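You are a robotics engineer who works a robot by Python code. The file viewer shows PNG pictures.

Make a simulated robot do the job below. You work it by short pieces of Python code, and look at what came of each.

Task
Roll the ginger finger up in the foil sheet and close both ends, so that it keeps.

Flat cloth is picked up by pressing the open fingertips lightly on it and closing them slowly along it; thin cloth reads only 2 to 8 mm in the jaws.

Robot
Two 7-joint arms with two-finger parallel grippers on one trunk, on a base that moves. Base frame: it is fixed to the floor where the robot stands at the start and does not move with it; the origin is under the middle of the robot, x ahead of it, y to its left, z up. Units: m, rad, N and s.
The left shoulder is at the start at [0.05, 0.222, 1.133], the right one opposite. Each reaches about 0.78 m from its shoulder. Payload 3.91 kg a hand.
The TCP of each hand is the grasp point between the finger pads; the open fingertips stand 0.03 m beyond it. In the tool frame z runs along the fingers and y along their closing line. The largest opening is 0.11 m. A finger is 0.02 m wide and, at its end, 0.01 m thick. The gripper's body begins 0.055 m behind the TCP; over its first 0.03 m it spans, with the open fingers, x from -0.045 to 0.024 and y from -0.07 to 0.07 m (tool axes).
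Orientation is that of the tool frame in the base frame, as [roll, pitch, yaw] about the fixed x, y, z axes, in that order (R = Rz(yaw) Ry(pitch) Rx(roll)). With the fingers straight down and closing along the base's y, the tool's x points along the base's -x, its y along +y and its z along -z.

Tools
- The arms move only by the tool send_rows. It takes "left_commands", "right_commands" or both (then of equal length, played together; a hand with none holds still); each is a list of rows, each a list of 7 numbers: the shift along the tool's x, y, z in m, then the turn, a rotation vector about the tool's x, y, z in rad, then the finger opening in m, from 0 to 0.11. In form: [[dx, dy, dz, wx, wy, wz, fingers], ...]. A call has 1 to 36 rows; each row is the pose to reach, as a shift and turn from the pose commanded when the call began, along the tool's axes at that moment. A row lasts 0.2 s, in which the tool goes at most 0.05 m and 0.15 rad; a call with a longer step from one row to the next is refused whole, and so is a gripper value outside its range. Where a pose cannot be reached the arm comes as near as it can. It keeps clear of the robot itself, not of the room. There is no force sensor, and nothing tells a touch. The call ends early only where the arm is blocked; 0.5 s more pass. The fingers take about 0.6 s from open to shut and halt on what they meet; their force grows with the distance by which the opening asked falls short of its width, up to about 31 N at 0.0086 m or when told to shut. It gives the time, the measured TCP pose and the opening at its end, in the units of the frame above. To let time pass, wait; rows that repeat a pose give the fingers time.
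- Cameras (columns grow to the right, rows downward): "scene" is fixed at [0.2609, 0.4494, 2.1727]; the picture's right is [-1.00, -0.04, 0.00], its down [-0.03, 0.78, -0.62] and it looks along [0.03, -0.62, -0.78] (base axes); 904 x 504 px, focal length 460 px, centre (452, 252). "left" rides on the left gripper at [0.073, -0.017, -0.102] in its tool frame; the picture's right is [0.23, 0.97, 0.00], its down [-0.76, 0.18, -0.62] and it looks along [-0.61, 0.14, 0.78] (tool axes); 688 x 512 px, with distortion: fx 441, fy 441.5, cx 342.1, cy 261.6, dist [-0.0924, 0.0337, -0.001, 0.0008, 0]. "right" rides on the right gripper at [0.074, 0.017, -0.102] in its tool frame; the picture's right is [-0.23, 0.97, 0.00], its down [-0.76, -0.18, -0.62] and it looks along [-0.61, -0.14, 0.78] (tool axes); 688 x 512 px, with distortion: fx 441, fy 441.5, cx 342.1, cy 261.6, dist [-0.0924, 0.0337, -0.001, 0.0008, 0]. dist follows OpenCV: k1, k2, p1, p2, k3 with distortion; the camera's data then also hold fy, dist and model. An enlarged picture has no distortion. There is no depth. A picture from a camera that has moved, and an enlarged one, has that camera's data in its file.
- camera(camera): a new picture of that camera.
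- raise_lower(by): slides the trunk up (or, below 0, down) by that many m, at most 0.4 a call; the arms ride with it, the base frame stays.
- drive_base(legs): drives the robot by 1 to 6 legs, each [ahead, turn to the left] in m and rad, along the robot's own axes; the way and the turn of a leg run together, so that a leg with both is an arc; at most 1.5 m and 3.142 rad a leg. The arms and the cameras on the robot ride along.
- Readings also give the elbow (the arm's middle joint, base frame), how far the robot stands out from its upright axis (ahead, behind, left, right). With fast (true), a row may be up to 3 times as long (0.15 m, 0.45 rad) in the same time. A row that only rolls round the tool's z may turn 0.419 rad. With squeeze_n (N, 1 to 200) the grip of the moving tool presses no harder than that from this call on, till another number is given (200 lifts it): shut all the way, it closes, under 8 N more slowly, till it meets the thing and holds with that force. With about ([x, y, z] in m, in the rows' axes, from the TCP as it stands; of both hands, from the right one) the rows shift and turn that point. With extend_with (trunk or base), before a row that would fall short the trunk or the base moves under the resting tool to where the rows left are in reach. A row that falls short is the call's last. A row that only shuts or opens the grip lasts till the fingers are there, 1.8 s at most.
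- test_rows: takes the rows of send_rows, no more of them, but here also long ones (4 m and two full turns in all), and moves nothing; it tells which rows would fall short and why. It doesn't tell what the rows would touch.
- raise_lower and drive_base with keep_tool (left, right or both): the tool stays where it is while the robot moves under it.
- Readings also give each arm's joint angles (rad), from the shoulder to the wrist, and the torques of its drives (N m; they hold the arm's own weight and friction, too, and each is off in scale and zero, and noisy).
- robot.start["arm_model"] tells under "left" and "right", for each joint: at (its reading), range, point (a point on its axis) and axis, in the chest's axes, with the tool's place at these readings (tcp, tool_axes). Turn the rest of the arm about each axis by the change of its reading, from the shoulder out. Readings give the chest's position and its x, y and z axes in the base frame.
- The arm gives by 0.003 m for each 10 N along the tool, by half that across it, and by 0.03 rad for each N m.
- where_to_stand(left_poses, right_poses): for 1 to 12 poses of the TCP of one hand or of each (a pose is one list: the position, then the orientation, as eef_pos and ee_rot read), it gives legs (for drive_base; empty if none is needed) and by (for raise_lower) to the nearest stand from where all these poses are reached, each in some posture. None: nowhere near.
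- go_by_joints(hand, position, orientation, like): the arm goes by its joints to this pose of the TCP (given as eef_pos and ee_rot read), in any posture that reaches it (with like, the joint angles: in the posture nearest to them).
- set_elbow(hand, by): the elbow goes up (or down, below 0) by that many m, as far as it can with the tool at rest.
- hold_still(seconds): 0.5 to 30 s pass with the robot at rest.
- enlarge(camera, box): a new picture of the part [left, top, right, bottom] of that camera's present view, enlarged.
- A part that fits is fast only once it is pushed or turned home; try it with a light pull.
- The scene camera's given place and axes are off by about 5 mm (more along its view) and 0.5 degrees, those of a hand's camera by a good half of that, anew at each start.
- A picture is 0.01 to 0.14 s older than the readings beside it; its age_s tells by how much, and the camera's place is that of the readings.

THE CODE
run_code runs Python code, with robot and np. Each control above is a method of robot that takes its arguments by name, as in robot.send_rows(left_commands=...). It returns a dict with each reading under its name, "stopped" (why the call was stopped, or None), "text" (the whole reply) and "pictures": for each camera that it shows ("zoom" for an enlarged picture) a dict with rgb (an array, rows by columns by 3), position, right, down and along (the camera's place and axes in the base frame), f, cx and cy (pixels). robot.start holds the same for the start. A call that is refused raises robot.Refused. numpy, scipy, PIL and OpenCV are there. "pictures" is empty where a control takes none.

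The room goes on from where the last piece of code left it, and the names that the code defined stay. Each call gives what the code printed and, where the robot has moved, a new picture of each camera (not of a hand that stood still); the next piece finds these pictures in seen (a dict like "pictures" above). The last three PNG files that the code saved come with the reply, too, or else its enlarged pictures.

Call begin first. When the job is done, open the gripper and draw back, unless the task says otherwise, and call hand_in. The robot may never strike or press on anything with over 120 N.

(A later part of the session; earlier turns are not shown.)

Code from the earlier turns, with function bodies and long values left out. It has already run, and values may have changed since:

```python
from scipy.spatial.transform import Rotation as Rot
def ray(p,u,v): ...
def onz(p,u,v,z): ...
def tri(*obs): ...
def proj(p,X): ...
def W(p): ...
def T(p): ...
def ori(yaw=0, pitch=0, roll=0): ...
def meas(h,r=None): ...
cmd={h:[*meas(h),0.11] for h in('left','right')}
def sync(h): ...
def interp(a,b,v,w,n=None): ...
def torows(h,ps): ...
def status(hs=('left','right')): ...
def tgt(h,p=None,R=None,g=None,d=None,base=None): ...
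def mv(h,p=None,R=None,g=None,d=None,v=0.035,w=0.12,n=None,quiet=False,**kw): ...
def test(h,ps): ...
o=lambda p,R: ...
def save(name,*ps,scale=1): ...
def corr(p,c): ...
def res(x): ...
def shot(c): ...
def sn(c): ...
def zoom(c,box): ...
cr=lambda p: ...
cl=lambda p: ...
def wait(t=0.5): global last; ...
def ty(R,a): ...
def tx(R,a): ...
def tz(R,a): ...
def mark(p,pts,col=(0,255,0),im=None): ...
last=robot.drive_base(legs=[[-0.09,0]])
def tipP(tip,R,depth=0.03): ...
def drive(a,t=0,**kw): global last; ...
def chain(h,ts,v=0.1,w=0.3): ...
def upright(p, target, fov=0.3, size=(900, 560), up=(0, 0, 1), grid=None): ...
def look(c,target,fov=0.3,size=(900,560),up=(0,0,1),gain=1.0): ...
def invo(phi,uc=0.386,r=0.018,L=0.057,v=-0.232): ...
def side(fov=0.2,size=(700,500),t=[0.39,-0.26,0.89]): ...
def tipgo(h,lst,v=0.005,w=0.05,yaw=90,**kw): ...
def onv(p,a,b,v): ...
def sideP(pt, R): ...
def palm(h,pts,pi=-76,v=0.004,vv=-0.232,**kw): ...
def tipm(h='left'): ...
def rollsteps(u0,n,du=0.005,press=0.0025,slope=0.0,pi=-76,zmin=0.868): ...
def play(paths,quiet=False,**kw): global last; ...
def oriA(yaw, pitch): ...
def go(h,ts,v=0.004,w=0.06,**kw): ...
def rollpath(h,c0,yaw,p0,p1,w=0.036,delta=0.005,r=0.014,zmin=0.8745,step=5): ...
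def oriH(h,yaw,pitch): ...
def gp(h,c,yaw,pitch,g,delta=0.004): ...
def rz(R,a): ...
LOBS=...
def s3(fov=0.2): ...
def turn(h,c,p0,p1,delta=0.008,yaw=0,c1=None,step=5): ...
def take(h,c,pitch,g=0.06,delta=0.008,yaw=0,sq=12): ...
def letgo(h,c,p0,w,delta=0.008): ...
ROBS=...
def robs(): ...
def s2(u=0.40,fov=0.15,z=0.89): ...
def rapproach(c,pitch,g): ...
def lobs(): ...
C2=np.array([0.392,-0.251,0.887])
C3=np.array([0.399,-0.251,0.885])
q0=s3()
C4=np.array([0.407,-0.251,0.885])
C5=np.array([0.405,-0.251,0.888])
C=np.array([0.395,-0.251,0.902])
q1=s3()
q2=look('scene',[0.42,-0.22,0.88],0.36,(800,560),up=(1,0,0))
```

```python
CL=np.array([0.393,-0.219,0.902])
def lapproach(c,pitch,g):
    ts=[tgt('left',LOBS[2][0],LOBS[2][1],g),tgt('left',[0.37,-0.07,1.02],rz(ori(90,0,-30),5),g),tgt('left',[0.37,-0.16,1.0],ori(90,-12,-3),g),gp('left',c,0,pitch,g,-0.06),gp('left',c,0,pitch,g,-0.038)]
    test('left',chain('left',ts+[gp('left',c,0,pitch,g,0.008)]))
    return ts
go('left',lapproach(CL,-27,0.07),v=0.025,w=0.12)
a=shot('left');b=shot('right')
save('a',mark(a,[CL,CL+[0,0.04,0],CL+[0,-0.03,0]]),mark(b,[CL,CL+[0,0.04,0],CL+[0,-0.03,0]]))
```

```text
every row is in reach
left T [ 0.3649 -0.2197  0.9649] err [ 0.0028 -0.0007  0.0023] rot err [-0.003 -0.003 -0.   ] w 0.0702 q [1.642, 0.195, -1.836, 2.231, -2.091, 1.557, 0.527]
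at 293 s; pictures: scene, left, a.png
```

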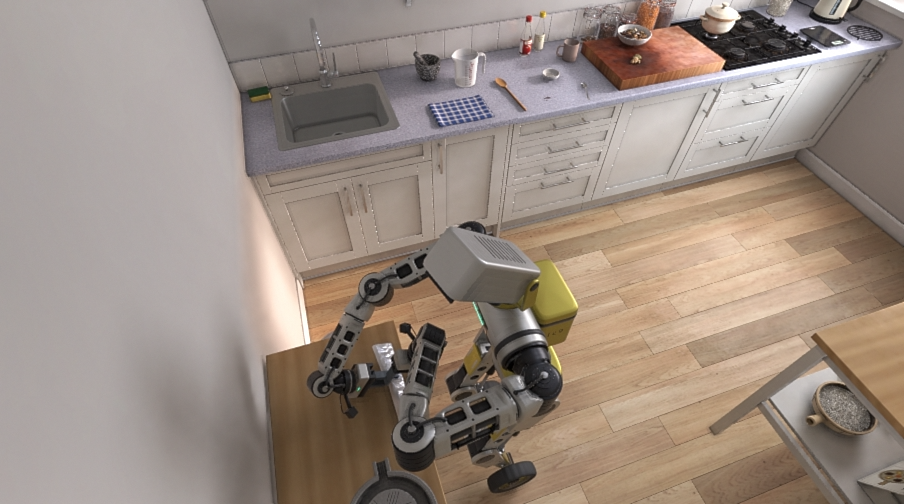

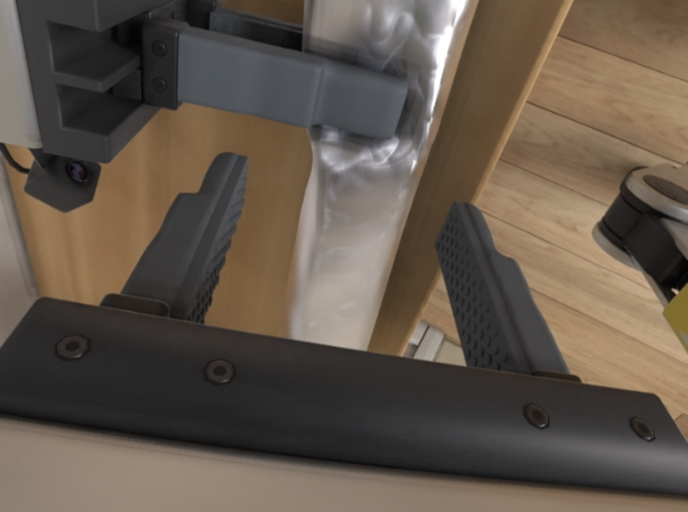

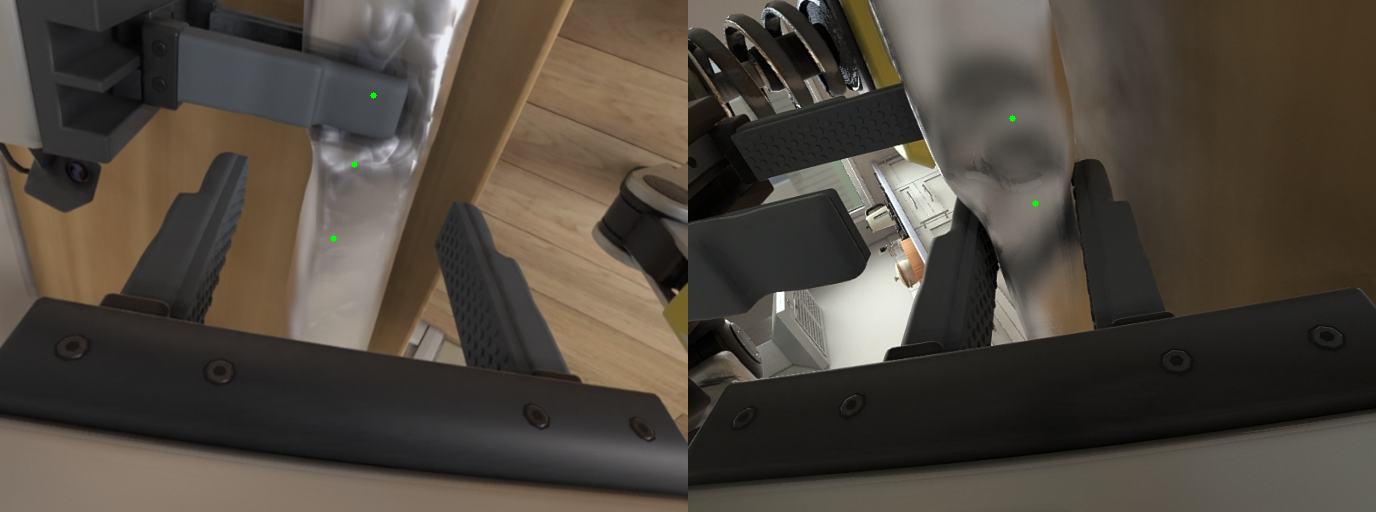

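```python
CL=np.array([0.391,-0.219,0.9015])
take('left',CL,-27,g=0.066,delta=0.010)
a=shot('left')
assert 0.03<last['left_width']<0.044
letgo('right',C,63,0.0275,0.009)
robs()
q0=s2(z=0.90,fov=0.17)
save('a',a,q0)
```

```text
left T [ 0.3829 -0.2199  0.9181] err [ 0.001  -0.0009 -0.0012] rot err [-0.001  0.004 -0.   ] w 0.0354 q [1.562, 0.195, -1.934, 2.138, -2.211, 1.477, 0.497]
right T [ 0.4621 -0.2835  0.977 ] err [-0.0014  0.0025 -0.0012] rot err [-0.002  0.001  0.001] w 0.0654 q [1.672, 0.258, -1.897, 1.267, -0.962, 1.634, -0.651]
right T [ 0.4005 -0.5197  0.8703] err [0.0005 0.0003 0.0003] rot err [ 0.    -0.002  0.001] w 0.1096 q [0.822, 0.918, -1.82, 0.88, 0.295, 1.824, -2.491]
at 309 s; pictures: scene, right, left, a.png
```

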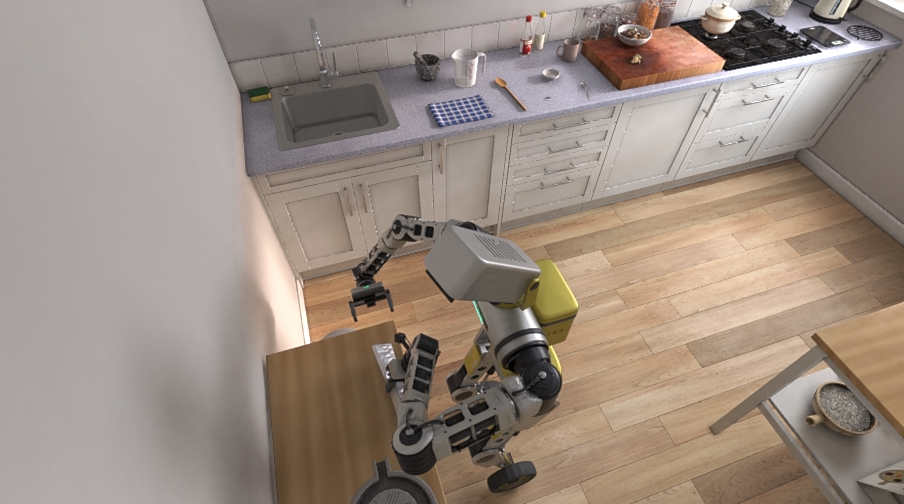

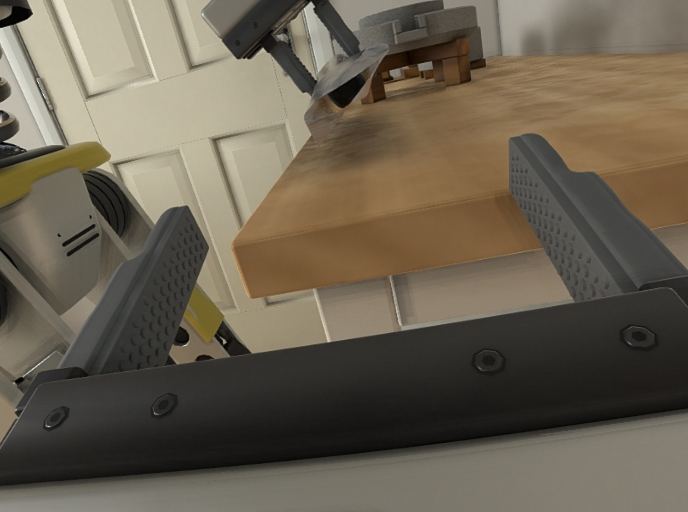

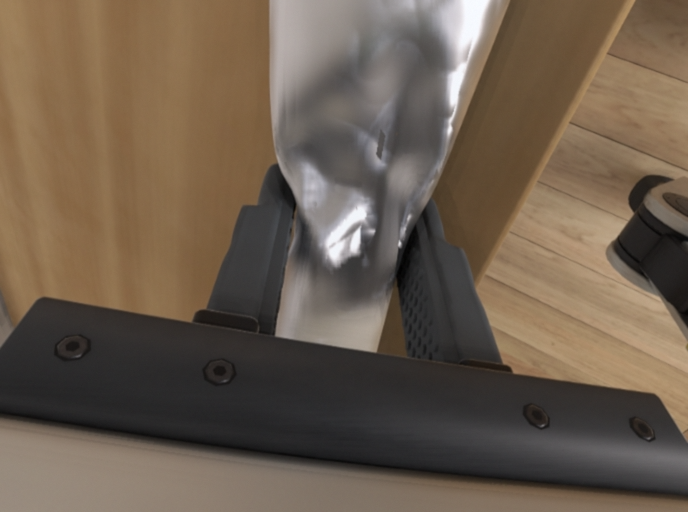

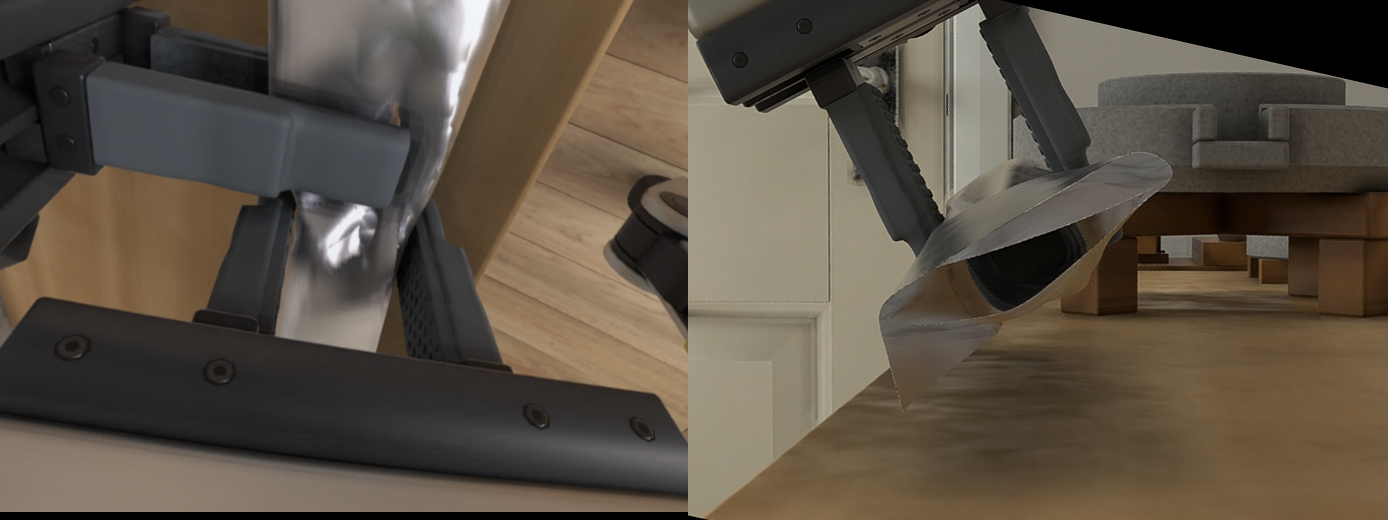

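```python
def gpl(c,p,d=0.010,h='left',yaw=0): return gp(h,c,yaw,p,0.0,d)
go('left',[gpl([0.418,-0.219,0.9015],-36)],v=0.005,w=0.05)
go('left',[gpl([0.414,-0.219,0.892],-34),gpl([0.408,-0.219,0.886],-27)],v=0.0025,w=0.04)
q0=s2(u=0.41,fov=0.15)
go('left',[gpl([0.404,-0.219,0.881],-15),gpl([0.402,-0.219,0.878],0)],v=0.0025,w=0.05)
q1=s2(u=0.41,fov=0.15)
save('a',q0,q1)
```

```text
left T [ 0.4065 -0.2193  0.9179] err [ 0.0002 -0.0003  0.0002] rot err [-0.004  0.001 -0.002] w 0.0353 q [1.56, 0.175, -2.007, 2.119, -2.386, 1.506, 0.553]
left T [ 0.4011 -0.2182  0.9039] err [0.0022 0.0008 0.0001] rot err [ 0.     0.001 -0.   ] w 0.0353 q [1.536, 0.208, -1.969, 2.072, -2.251, 1.421, 0.454]
left T [ 0.4032 -0.2207  0.8993] err [ 0.0012 -0.0017  0.0013] rot err [-0.004  0.005 -0.002] w 0.0345 q [1.484, 0.265, -1.815, 1.801, -1.714, 1.328, -0.003]
at 315 s; pictures: scene, left, a.png
```

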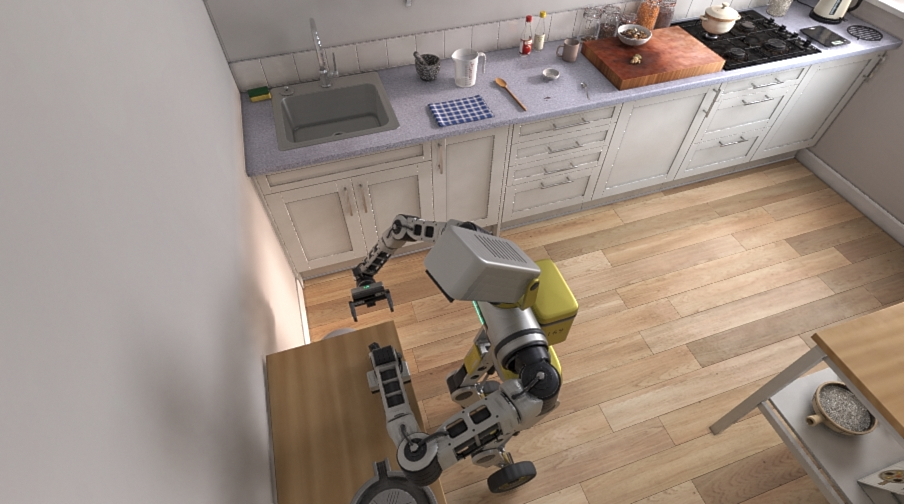

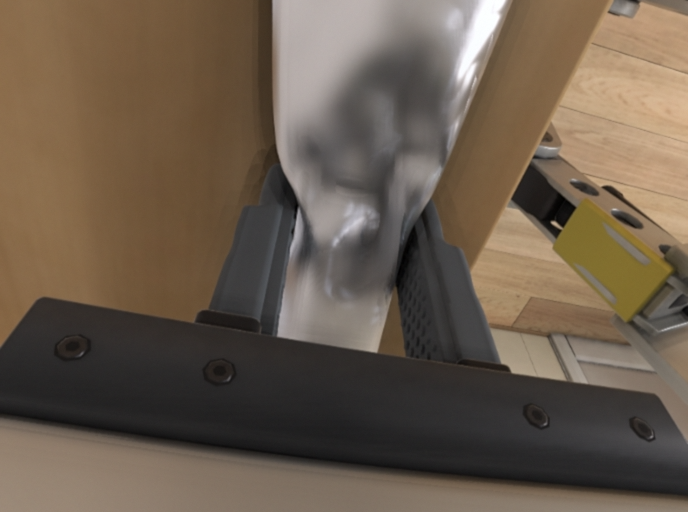

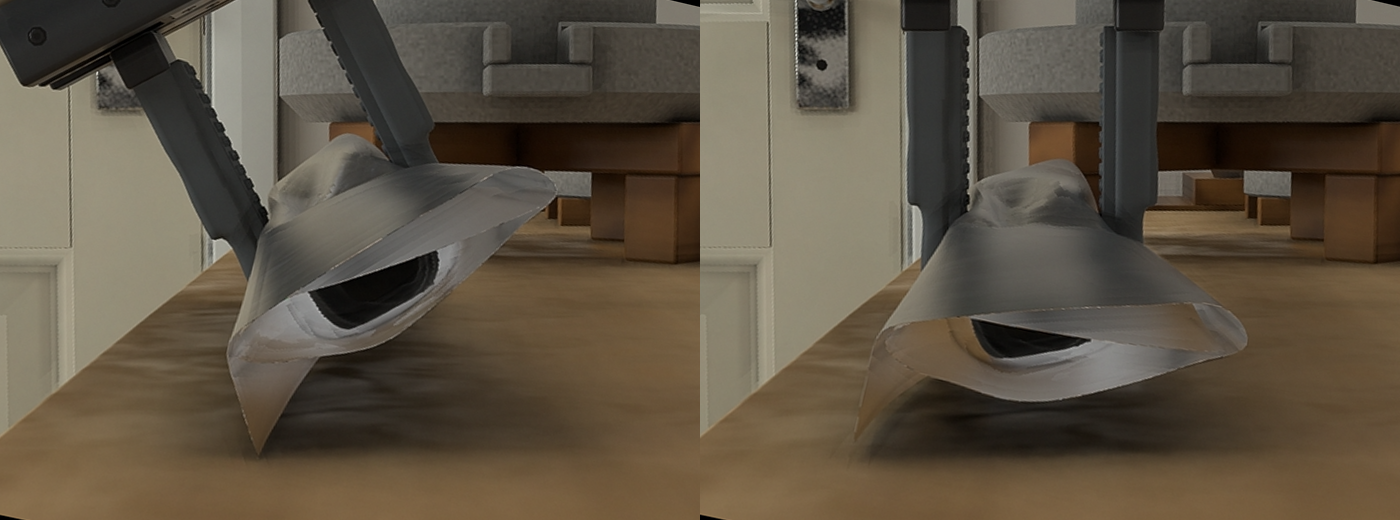

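```python
CL=np.array([0.385,-0.219,0.917])
go('left',[gpl([0.402,-0.219,0.895],5),gpl([0.395,-0.219,0.912],30),gpl(CL,62)],v=0.005,w=0.08)
q0=side(0.15,(750,600),[0.385,-0.32,0.915])
q2=look('scene',[0.40,-0.26,0.915],0.3,(750,600),up=(1,0,0))
save('a',mark(q0,[[0.385,-0.357,0.917]]),mark(q2,[[0.385,-0.357,0.917],CL]))
```

```text
left T [ 0.4032 -0.2192  0.9254] err [ 0.0006 -0.0002 -0.001 ] rot err [-0.001 -0.001 -0.002] w 0.0344 q [1.292, -0.014, -1.728, 0.806, -0.848, 1.991, -0.653]
at 319 s; pictures: scene, left, a.png
```

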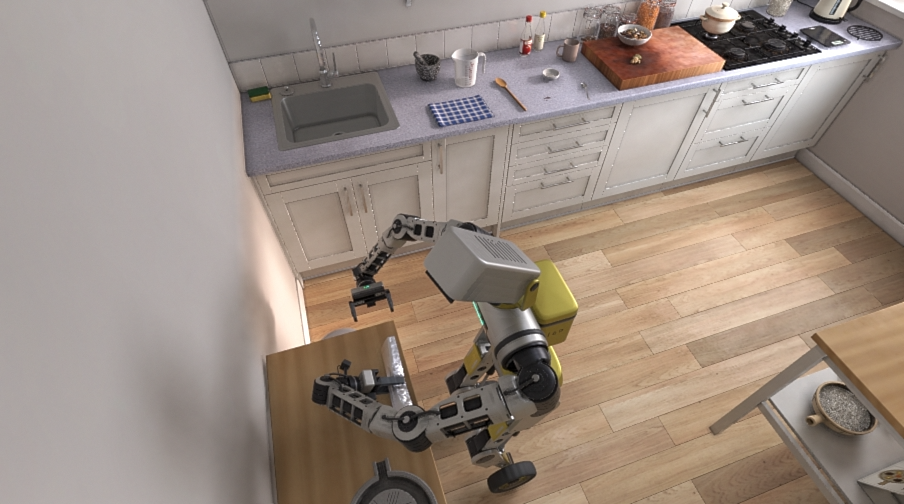

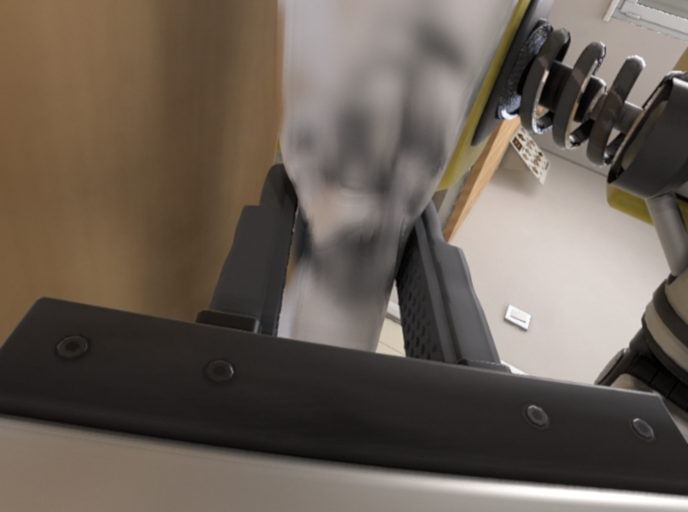

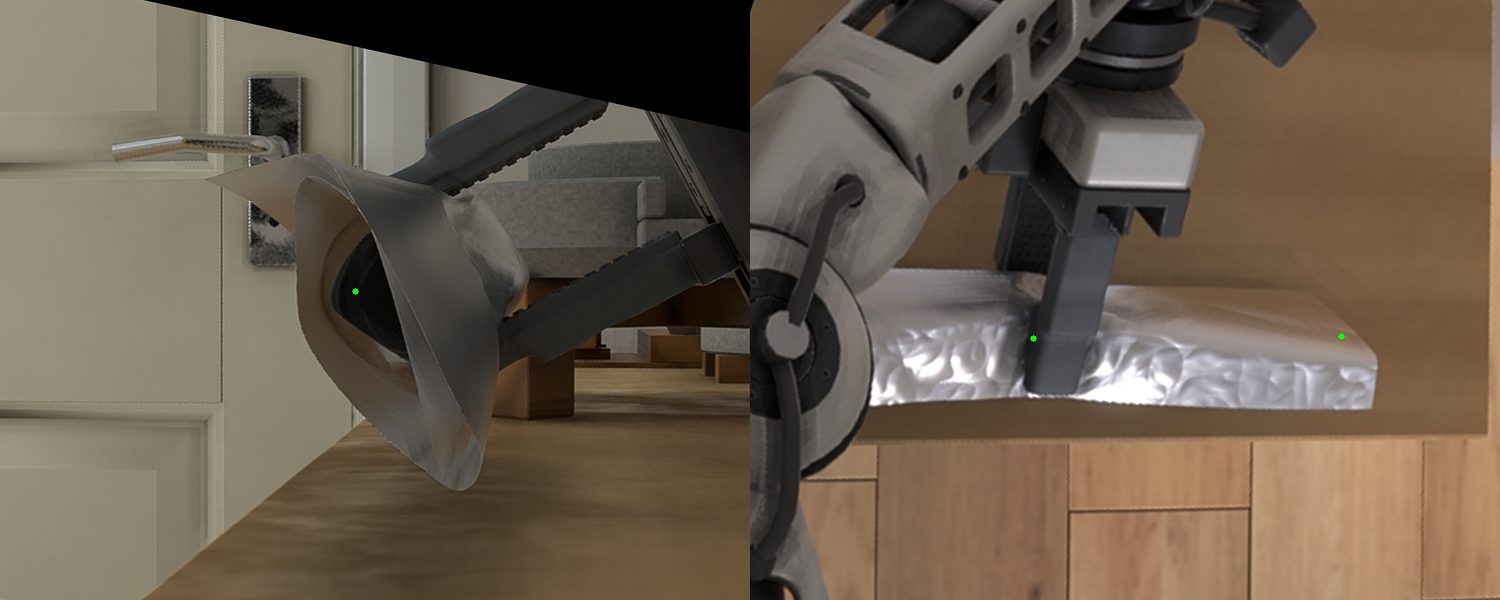

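```python
X,e=tri((q0,207,180),(q2,1372-750,408));print('tail corner',T(X),e)
X,e=tri((q0,462,490),(q2,1308-750,291));print('band bottom',T(X),e)
for nm,px in dict(tail=(207,180),top=(305,172),bot=(462,490),back=(315,360),front=(405,310)).items(): print(nm,onv(q0,*px,-0.357))
def foldpose(h,base,pitch,a0,ap,rho,phi,depth,g,side_=-1,dn=0.0):
    # base: (u,z) of the band's middle; the end points to -v for the right hand, +v for the left
    s=-1 if h=='right' else 1
    b=np.deg2rad(pitch);nv=np.array([np.cos(b),0,-np.sin(b)]);dv=np.array([-np.sin(b),0,-np.cos(b)])
    f=np.deg2rad(phi);L=abs(a0-ap);l=L-rho*f
    out=rho*np.sin(f)+l*np.cos(f);n=side_*(rho*(1-np.cos(f))+l*np.sin(f))+dn
    tip=np.array([base[0],ap+s*out,base[1]])+n*nv+depth*dv
    y0=-s*90*(-side_)
    yaw=y0-s*side_*phi
    R=ori(yaw,pitch)
    return tgt(h,tipP(tip,R),R,g)
B=(0.389,0.910)
ts=[tgt('right',ROBS[2][0],ROBS[2][1],0.04),tgt('right',[0.40,-0.51,0.99],ori(-90,0,65),0.04),tgt('right',[0.42,-0.43,1.03],ori(-90,0,20),0.04),tgt('right',[0.42,-0.39,1.04],ori(-30,-10,0),0.04),tgt('right',[0.40,-0.36,1.03],ori(40,-20,0),0.04),foldpose('right',B,-26,-0.341,-0.305,0.009,0,-0.06,0.04),foldpose('right',B,-26,-0.341,-0.305,0.009,0,0.035,0.04)]
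ts2=[foldpose('right',B,-26,-0.341,-0.305,0.009,ph,0.035,0.0) for ph in range(15,166,15)]
print([len(chain('right',(ts+ts2)[:i+1],0.2,0.5)) for i in range(len(ts+ts2))])
test('right',chain('right',ts+ts2,0.2,0.5))
for t in ts2[::3]: print(T(t[0]+0.03*t[1][:,2]),T(t[1][:,0]))
```

```text
tail corner [ 0.3575 -0.3601  0.9369] [0.0015, 0.0015]
band bottom [ 0.4038 -0.3601  0.8824] [0.0003, 0.0003]
tail [ 0.3584 -0.357   0.9368]
top [ 0.3761 -0.357   0.9381]
bot [ 0.404 -0.357  0.882]
back [ 0.3779 -0.357   0.9048]
front [ 0.3939 -0.357   0.9137]
[1, 2, 4, 7, 10, 12, 13, 14, 15, 16, 17, 18, 19, 20, 21, 22, 23, 24]
right hand would fall short: row 11, 12, 13, 14, 15, 16, 17, 18, 19, 20, 21, 22, 23, 24 (row 11: joint 4 at its end (1 is at the shoulder); short by 0.01 m and 1.833 rad; another posture of the arm reaches the last pose; with extend_with the robot looks for a place from which the rows are in reach)
[ 0.3962 -0.3398  0.8746] [-0.2326 -0.9659 -0.1135]
[ 0.3796 -0.3261  0.8665] [-0.7784 -0.5    -0.3796]
[ 0.3772 -0.3086  0.8653] [-0.8682  0.2588 -0.4234]
[ 0.3837 -0.2987  0.8685] [-0.4494  0.866  -0.2192]
at 319 s; pictures: scene
```

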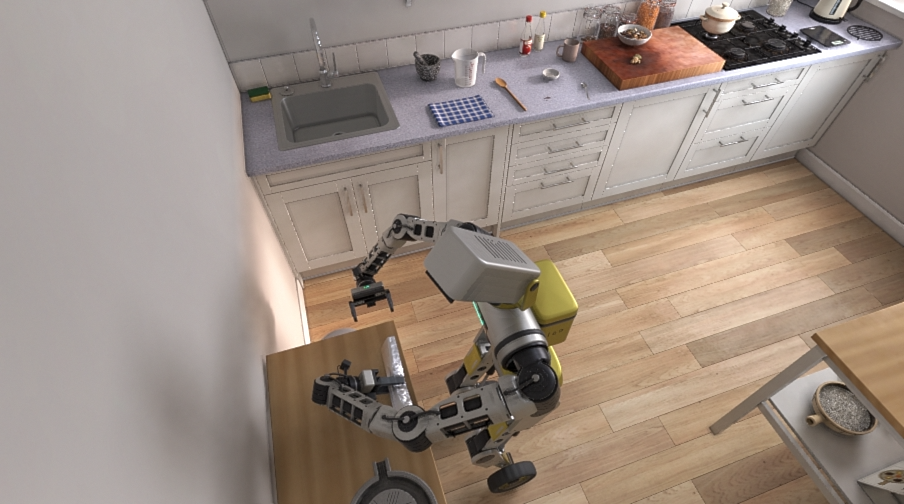

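```python
sh=np.array([0.015,0.045,0.02])
CL2=CL+sh
test('left',chain('left',[gpl(CL2,62)],0.02))
go('left',[gpl(CL2,62)],v=0.008)
B=(0.389+sh[0],0.910+sh[2]);VE=-0.359+sh[1]
FP=lambda ph,dep,g,a0=VE+0.018,ap=VE+0.054,rho=0.009,dn=0.0:foldpose('right',B,-26,a0,ap,rho,ph,dep,g,dn=dn)
ts=[tgt('right',ROBS[2][0],ROBS[2][1],0.04),tgt('right',[0.40,-0.51,0.99],ori(-90,0,65),0.04),tgt('right',[0.42,-0.43,1.02],ori(-90,0,20),0.04),tgt('right',[0.41,-0.41,1.02],ori(-30,-5,0),0.04),tgt('right',[0.41,-0.38,1.02],ori(40,-15,0),0.04),FP(0,-0.042,0.04,a0=VE-0.03),FP(0,-0.042,0.04)]
ts2=[FP(0,0.035,0.04)]+[FP(ph,0.035,0.0) for ph in range(15,166,15)]
print([len(chain('right',(ts+ts2)[:i+1],0.2,0.4)) for i in range(len(ts+ts2))])
test('right',chain('right',ts+ts2,0.2,0.4))
q0=side(0.15,(750,600),[0.40,-0.28,0.925])
save('a',mark(q0,[[B[0],VE,B[1]]]))
```

```text
every row is in reach
left T [ 0.4177 -0.1734  0.9462] err [ 0.      0.0006 -0.0002] rot err [-0.004 -0.004  0.001] w 0.0344 q [1.401, 0.105, -1.855, 0.902, -0.733, 1.991, -0.719]
[1, 3, 5, 8, 12, 15, 16, 17, 18, 19, 20, 21, 22, 23, 24, 25, 26, 27, 28]
right hand would fall short: row 14, 15, 16, 17, 18, 19, 20, 21, 22, 23, 24, 25, 26, 27, 28 (row 14: joint 4 at its end (1 is at the shoulder); short by 0.006 m and 1.641 rad; another posture of the arm reaches the last pose; with extend_with the robot looks for a place from which the rows are in reach)
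at 321 s; pictures: scene, left, a.png
```

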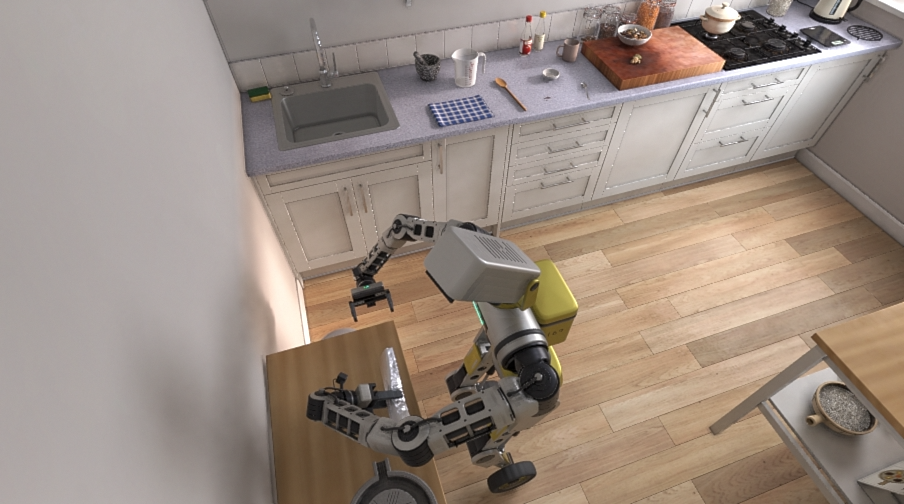

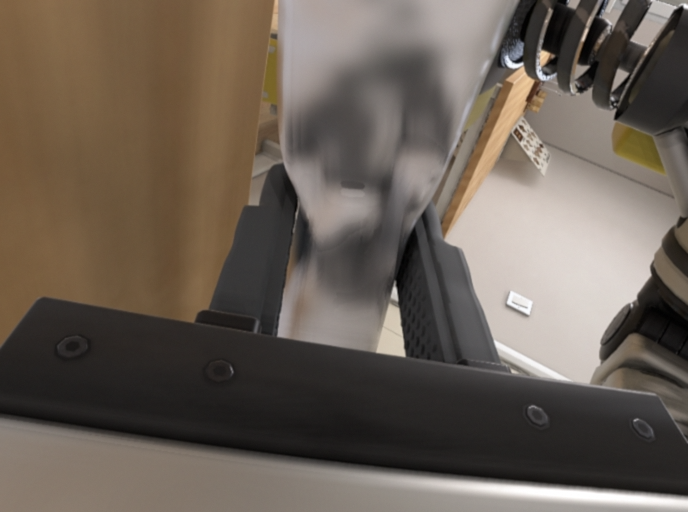

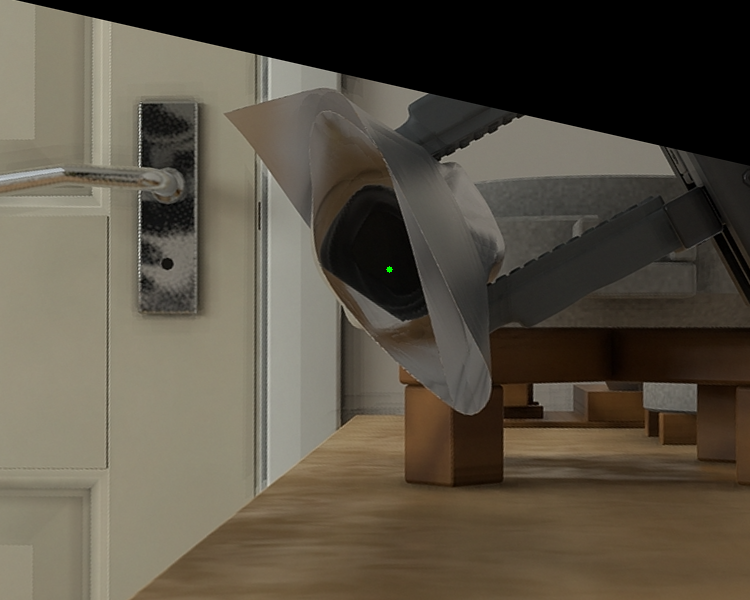

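```python
_play=play
def play(paths,quiet=False,**kw):
    n=max(len(p) for p in paths.values())
    paths={h:list(p)+[p[-1]]*(n-len(p)) for h,p in paths.items()}
    i=0
    while i<n:
        j=i+1
        while j<n and j-i<36 and all(Rot.from_matrix(cmd[h][1].T@p[j][1]).magnitude()<2.6 for h,p in paths.items()): j+=1
        r=_play({h:p[i:j] for h,p in paths.items()},quiet or j<n,**kw);i=j
    return r
go('right',ts[:4],v=0.025,w=0.14)
rest=ts[4:]+ts2
print([len(chain('right',rest[:i+1],0.2,0.4)) for i in range(len(rest))])
test('right',chain('right',rest,0.2,0.4))
```

```text
right T [ 0.4092 -0.4111  1.0201] err [-0.0008 -0.0011  0.0001] rot err [-0.004 -0.002  0.005] w 0.0408 q [1.834, 0.939, -1.784, 2.185, -1.527, 1.456, -1.396]
[4, 7, 8, 9, 10, 11, 12, 13, 14, 15, 16, 17, 18, 19, 20]
every row is in reach
at 325 s; pictures: scene, right
```

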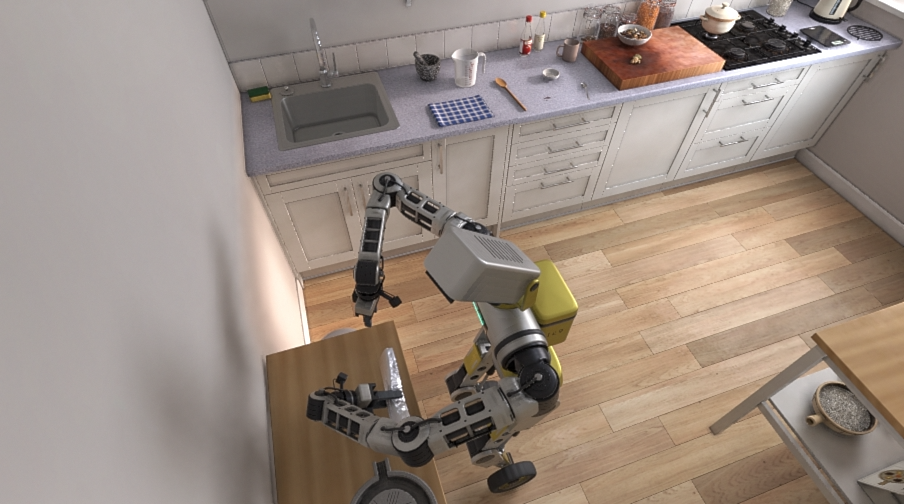

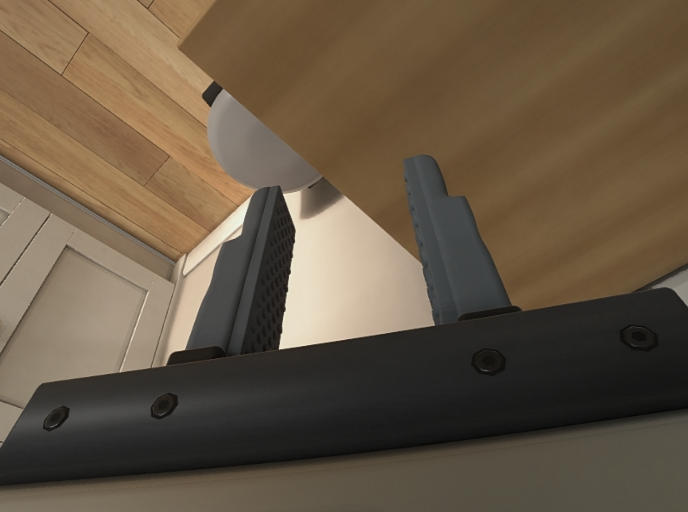

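```python
go('right',[ts[4],FP(0,-0.05,0.036,a0=VE-0.03,dn=0.007),FP(0,-0.05,0.036,dn=0.007)],v=0.02,w=0.14)
a=shot('right')
nv=np.array([0.899,0,0.438]);dv=np.array([0.438,0,-0.899])
B3=np.array([B[0],VE,B[1]])
q2=look('scene',[0.40,-0.26,0.93],0.25,(688,512),up=(1,0,0))
save('a',mark(a,[B3,B3-0.031*dv,B3+0.031*dv]),q2)
```

```text
right T [ 0.3728 -0.2951  1.0037] err [-0.0024  0.0009 -0.0013] rot err [-0.004  0.     0.003] w 0.0357 q [1.843, 0.478, -1.864, 2.405, -1.962, 1.445, -2.744]
at 330 s; pictures: scene, right, a.png
```

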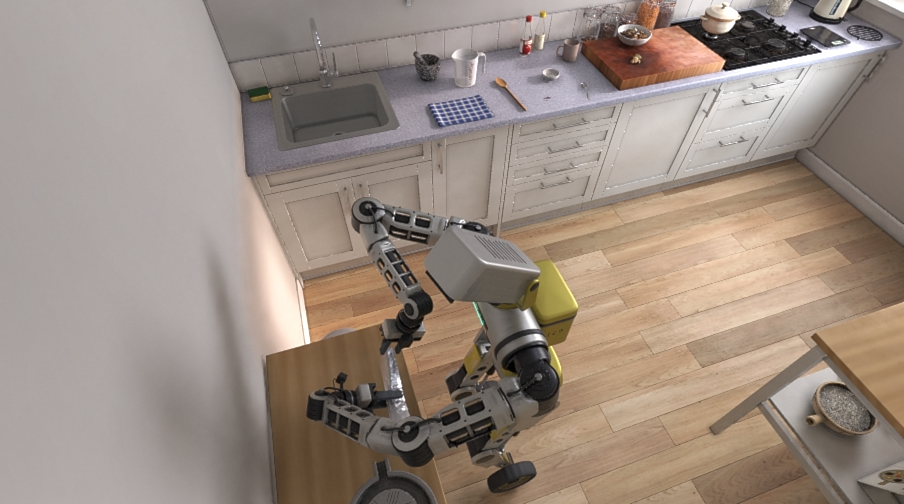

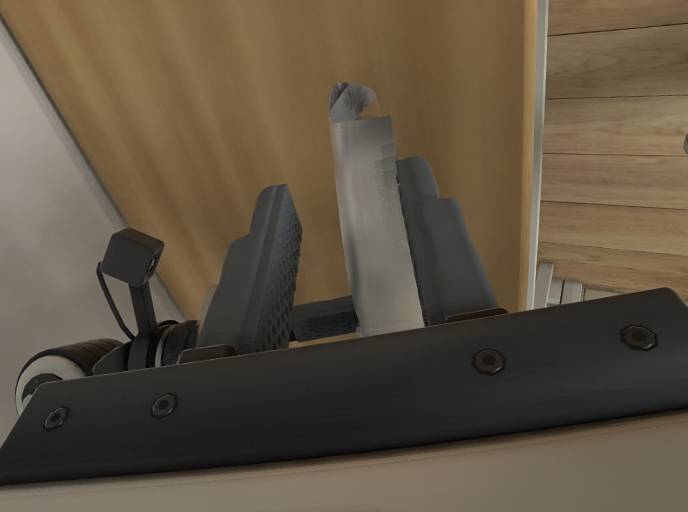

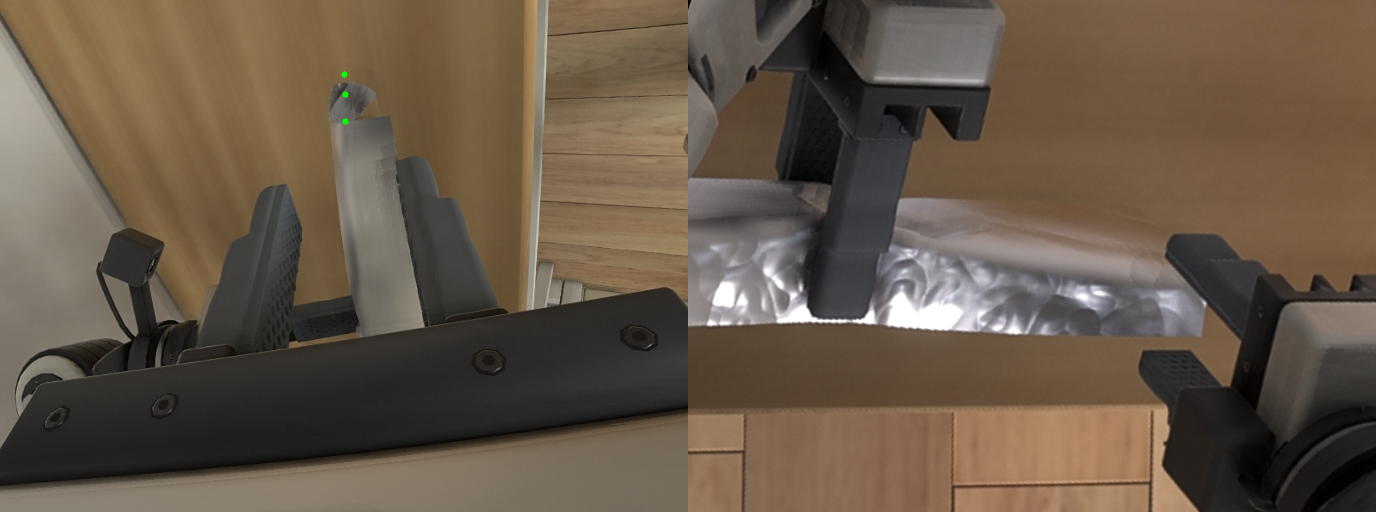

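```python
go('right',[FP(0,-0.046,0.036,dn=0.0115),FP(0,-0.02,0.036,dn=0.0105)],v=0.004)
a=shot('right')
go('right',[FP(0,-0.005,0.036,dn=0.004),FP(0,0.035,0.036,dn=0.001)],v=0.005)
b=shot('right')
save('a',a,b)
```

```text
right T [ 0.3899 -0.2947  0.98  ] err [-0.0016  0.0013  0.0005] rot err [-0.004  0.     0.003] w 0.0357 q [1.789, 0.478, -1.923, 2.347, -2.051, 1.405, -2.772]
right T [ 0.4045 -0.2967  0.925 ] err [-0.0026 -0.0007 -0.0009] rot err [-0.004  0.     0.003] w 0.0357 q [1.672, 0.454, -2.032, 2.25, -2.224, 1.335, -2.768]
at 335 s; pictures: scene, right, a.png
```

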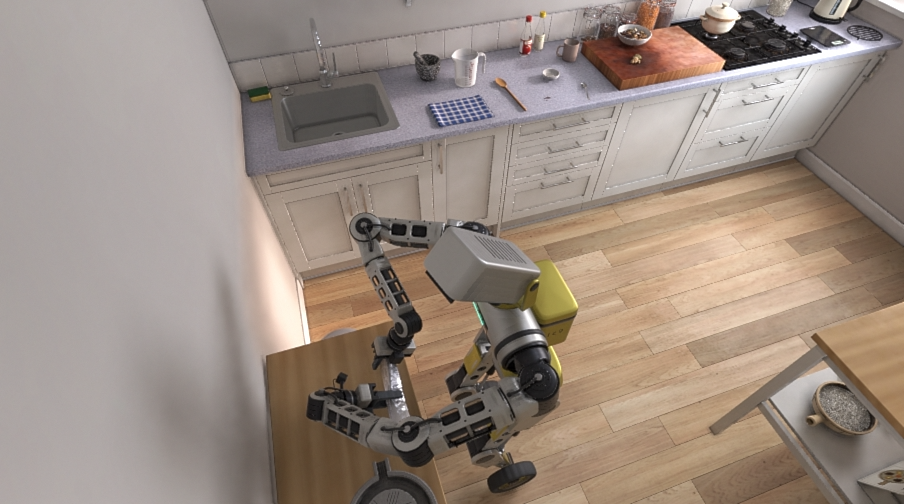

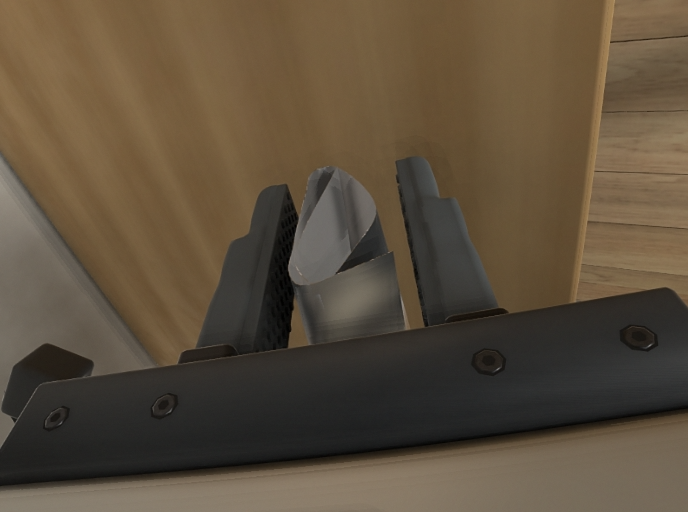

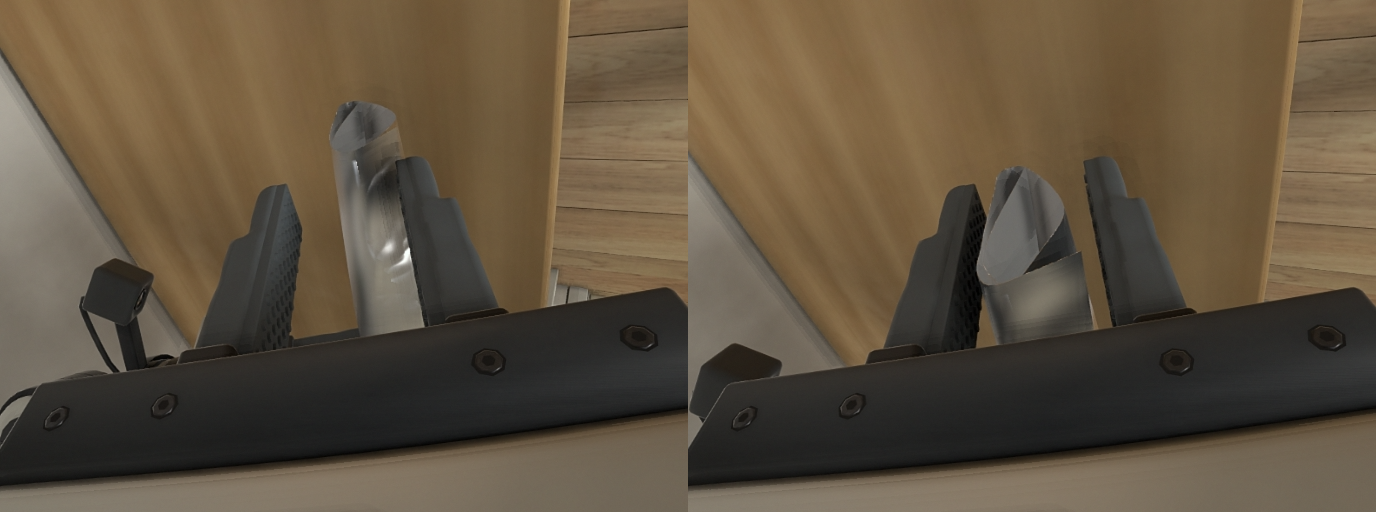

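```python
go('right',[FP(0,0.036,0.03,dn=0.004)],v=0.002,quiet=True)
play({'right':interp(cmd['right'],FP(0,0.038,0.014,dn=0.004),1,1,n=6)},squeeze_n=15)
a=shot('right')
mv('right',g=0.005,n=4,quiet=True)
mv('right',g=0.0,n=1,quiet=True)
mv('right',n=3)
b=shot('right')
save('a',a,b)
```

```text
right T [ 0.411  -0.2952  0.9249] err [-0.0001  0.0008  0.0003] rot err [-0.004 -0.002  0.003] w 0.0135 q [1.672, 0.452, -2.03, 2.229, -2.218, 1.325, -2.782]
right T [ 0.411  -0.2951  0.9249] err [-0.0001  0.0009  0.0003] rot err [-0.004  0.     0.003] w 0.0021 q [1.672, 0.45, -2.03, 2.229, -2.218, 1.325, -2.782]
at 340 s; pictures: scene, right, a.png
```

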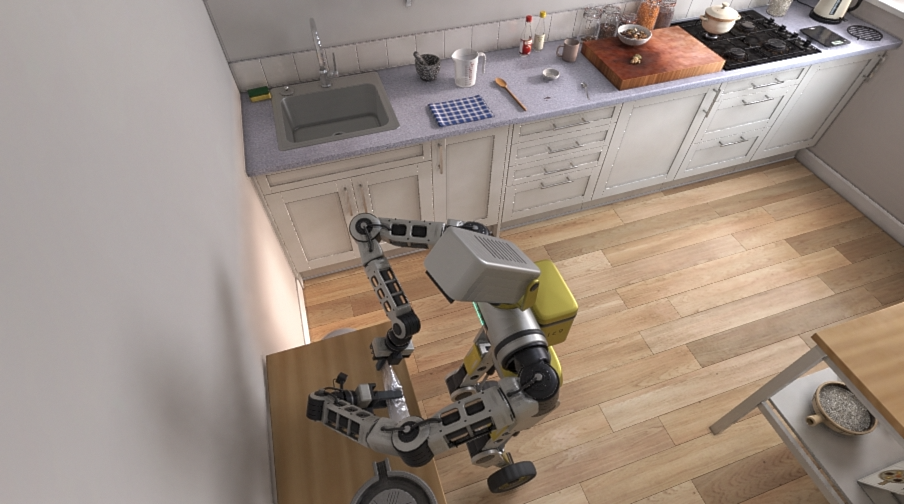

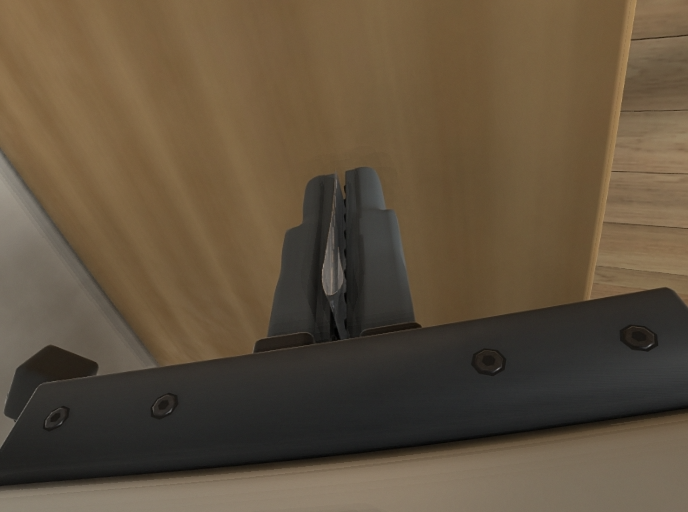

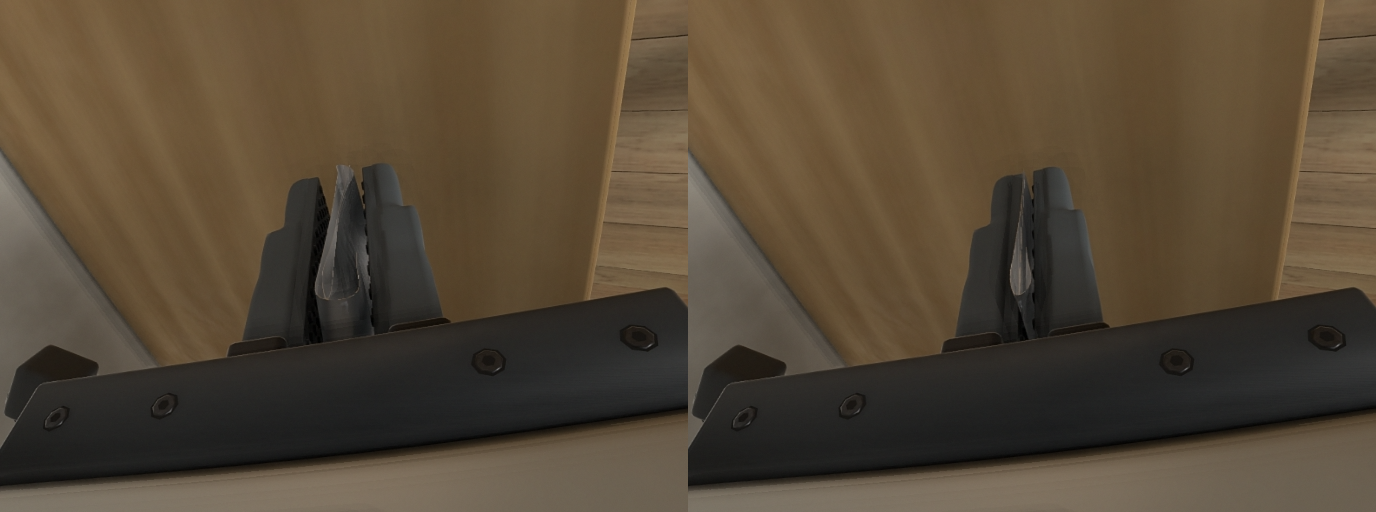

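```python
mv('right',g=0.03,n=5,quiet=True)
a=shot('right')
go('right',[FP(0,0.038,0.03,a0=VE+0.040,dn=0.003)],v=0.005,quiet=True)
mv('right',g=0.008,n=7,quiet=True)
mv('right',g=0.0,n=1,quiet=True)
mv('right',n=3)
b=shot('right')
mv('right',g=0.026,n=5,quiet=True)
go('right',[FP(0,0.038,0.026,a0=VE+0.018,dn=0.003)],v=0.005,quiet=True)
c=shot('right')
save('a',a['rgb'][100:400,150:550],b['rgb'][100:400,150:550],c['rgb'][100:400,150:550],scale=1.3)
```

```text
right T [ 0.409  -0.2729  0.9245] err [-0.0012  0.0011  0.0004] rot err [-0.004  0.     0.003] w 0.002 q [1.656, 0.374, -2.005, 2.185, -2.196, 1.344, -2.758]
at 350 s; pictures: scene, right, a.png
```

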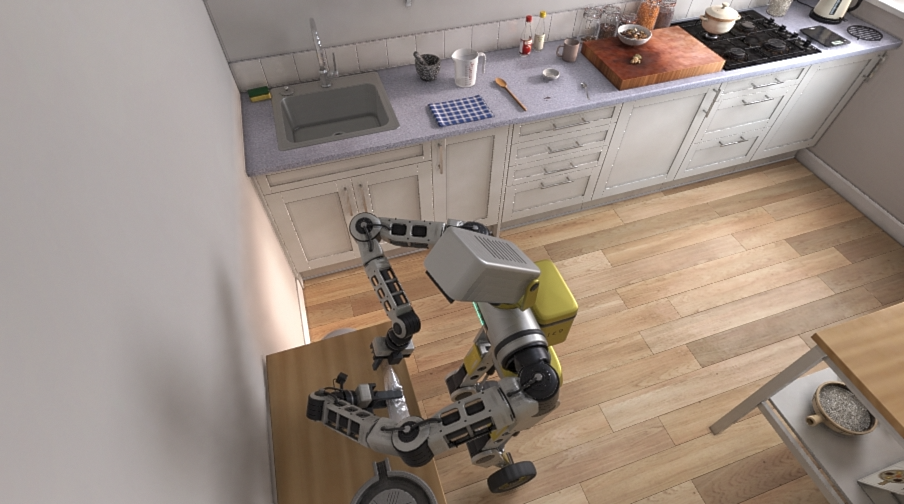

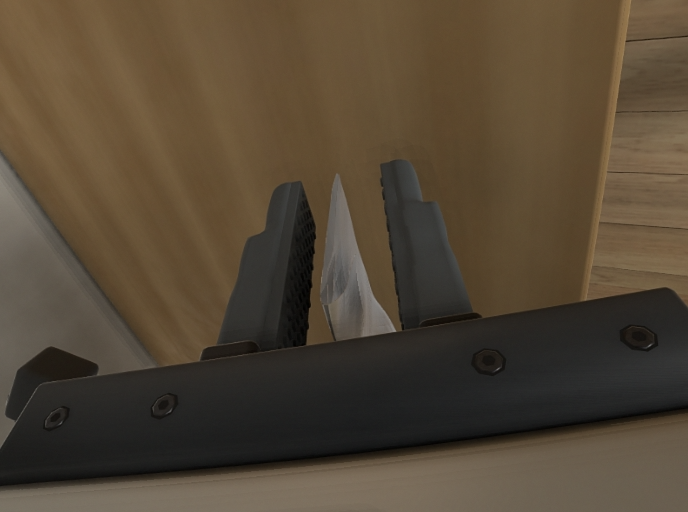

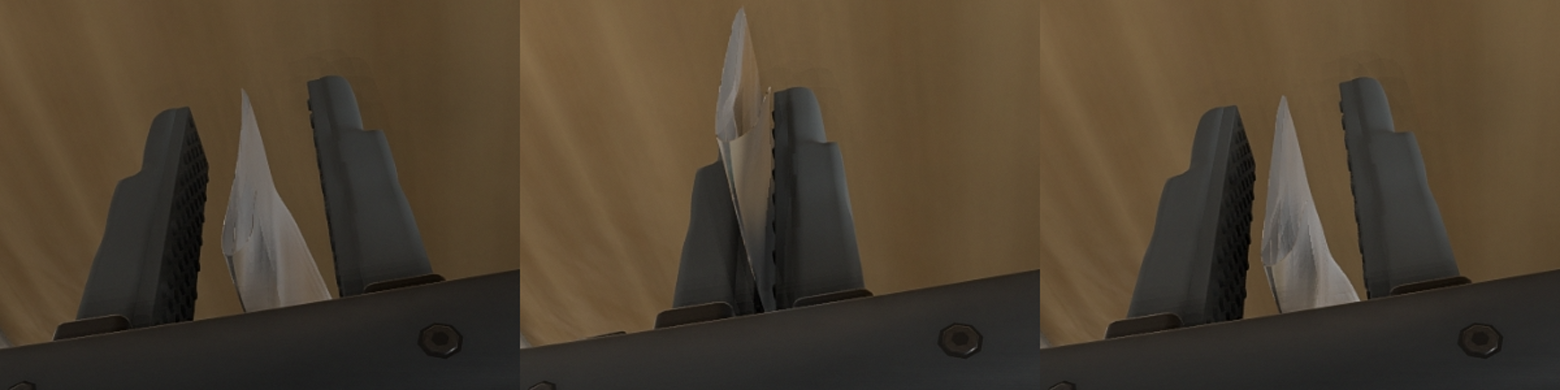

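```python
mv('right',g=0.008,n=5,quiet=True)
mv('right',g=0.0,n=1,quiet=True,squeeze_n=10)
mv('right',n=2,quiet=True)
go('right',[FP(ph,0.038,0.0,dn=0.003) for ph in range(5,46,5)],v=0.004,w=0.09)
a=shot('right')
go('right',[FP(ph,0.038,0.0,dn=0.003) for ph in range(50,91,5)],v=0.004,w=0.09)
b=shot('right')
q2=look('scene',[0.40,-0.26,0.93],0.2,(600,512),up=(1,0,0))
save('a',a,q2)
```

```text
right T [ 0.3892 -0.2863  0.9144] err [-0.0002  0.0005  0.0004] rot err [-0.003  0.002  0.002] w 0.0019 q [1.475, 0.464, -1.897, 2.26, -2.313, 1.485, -2.023]
right T [ 0.3807 -0.2687  0.9116] err [-0.0018  0.0003  0.001 ] rot err [-0.001  0.001  0.003] w 0.0019 q [1.283, 0.431, -1.735, 2.241, -2.391, 1.635, -1.311]
at 357 s; pictures: scene, right, a.png
```

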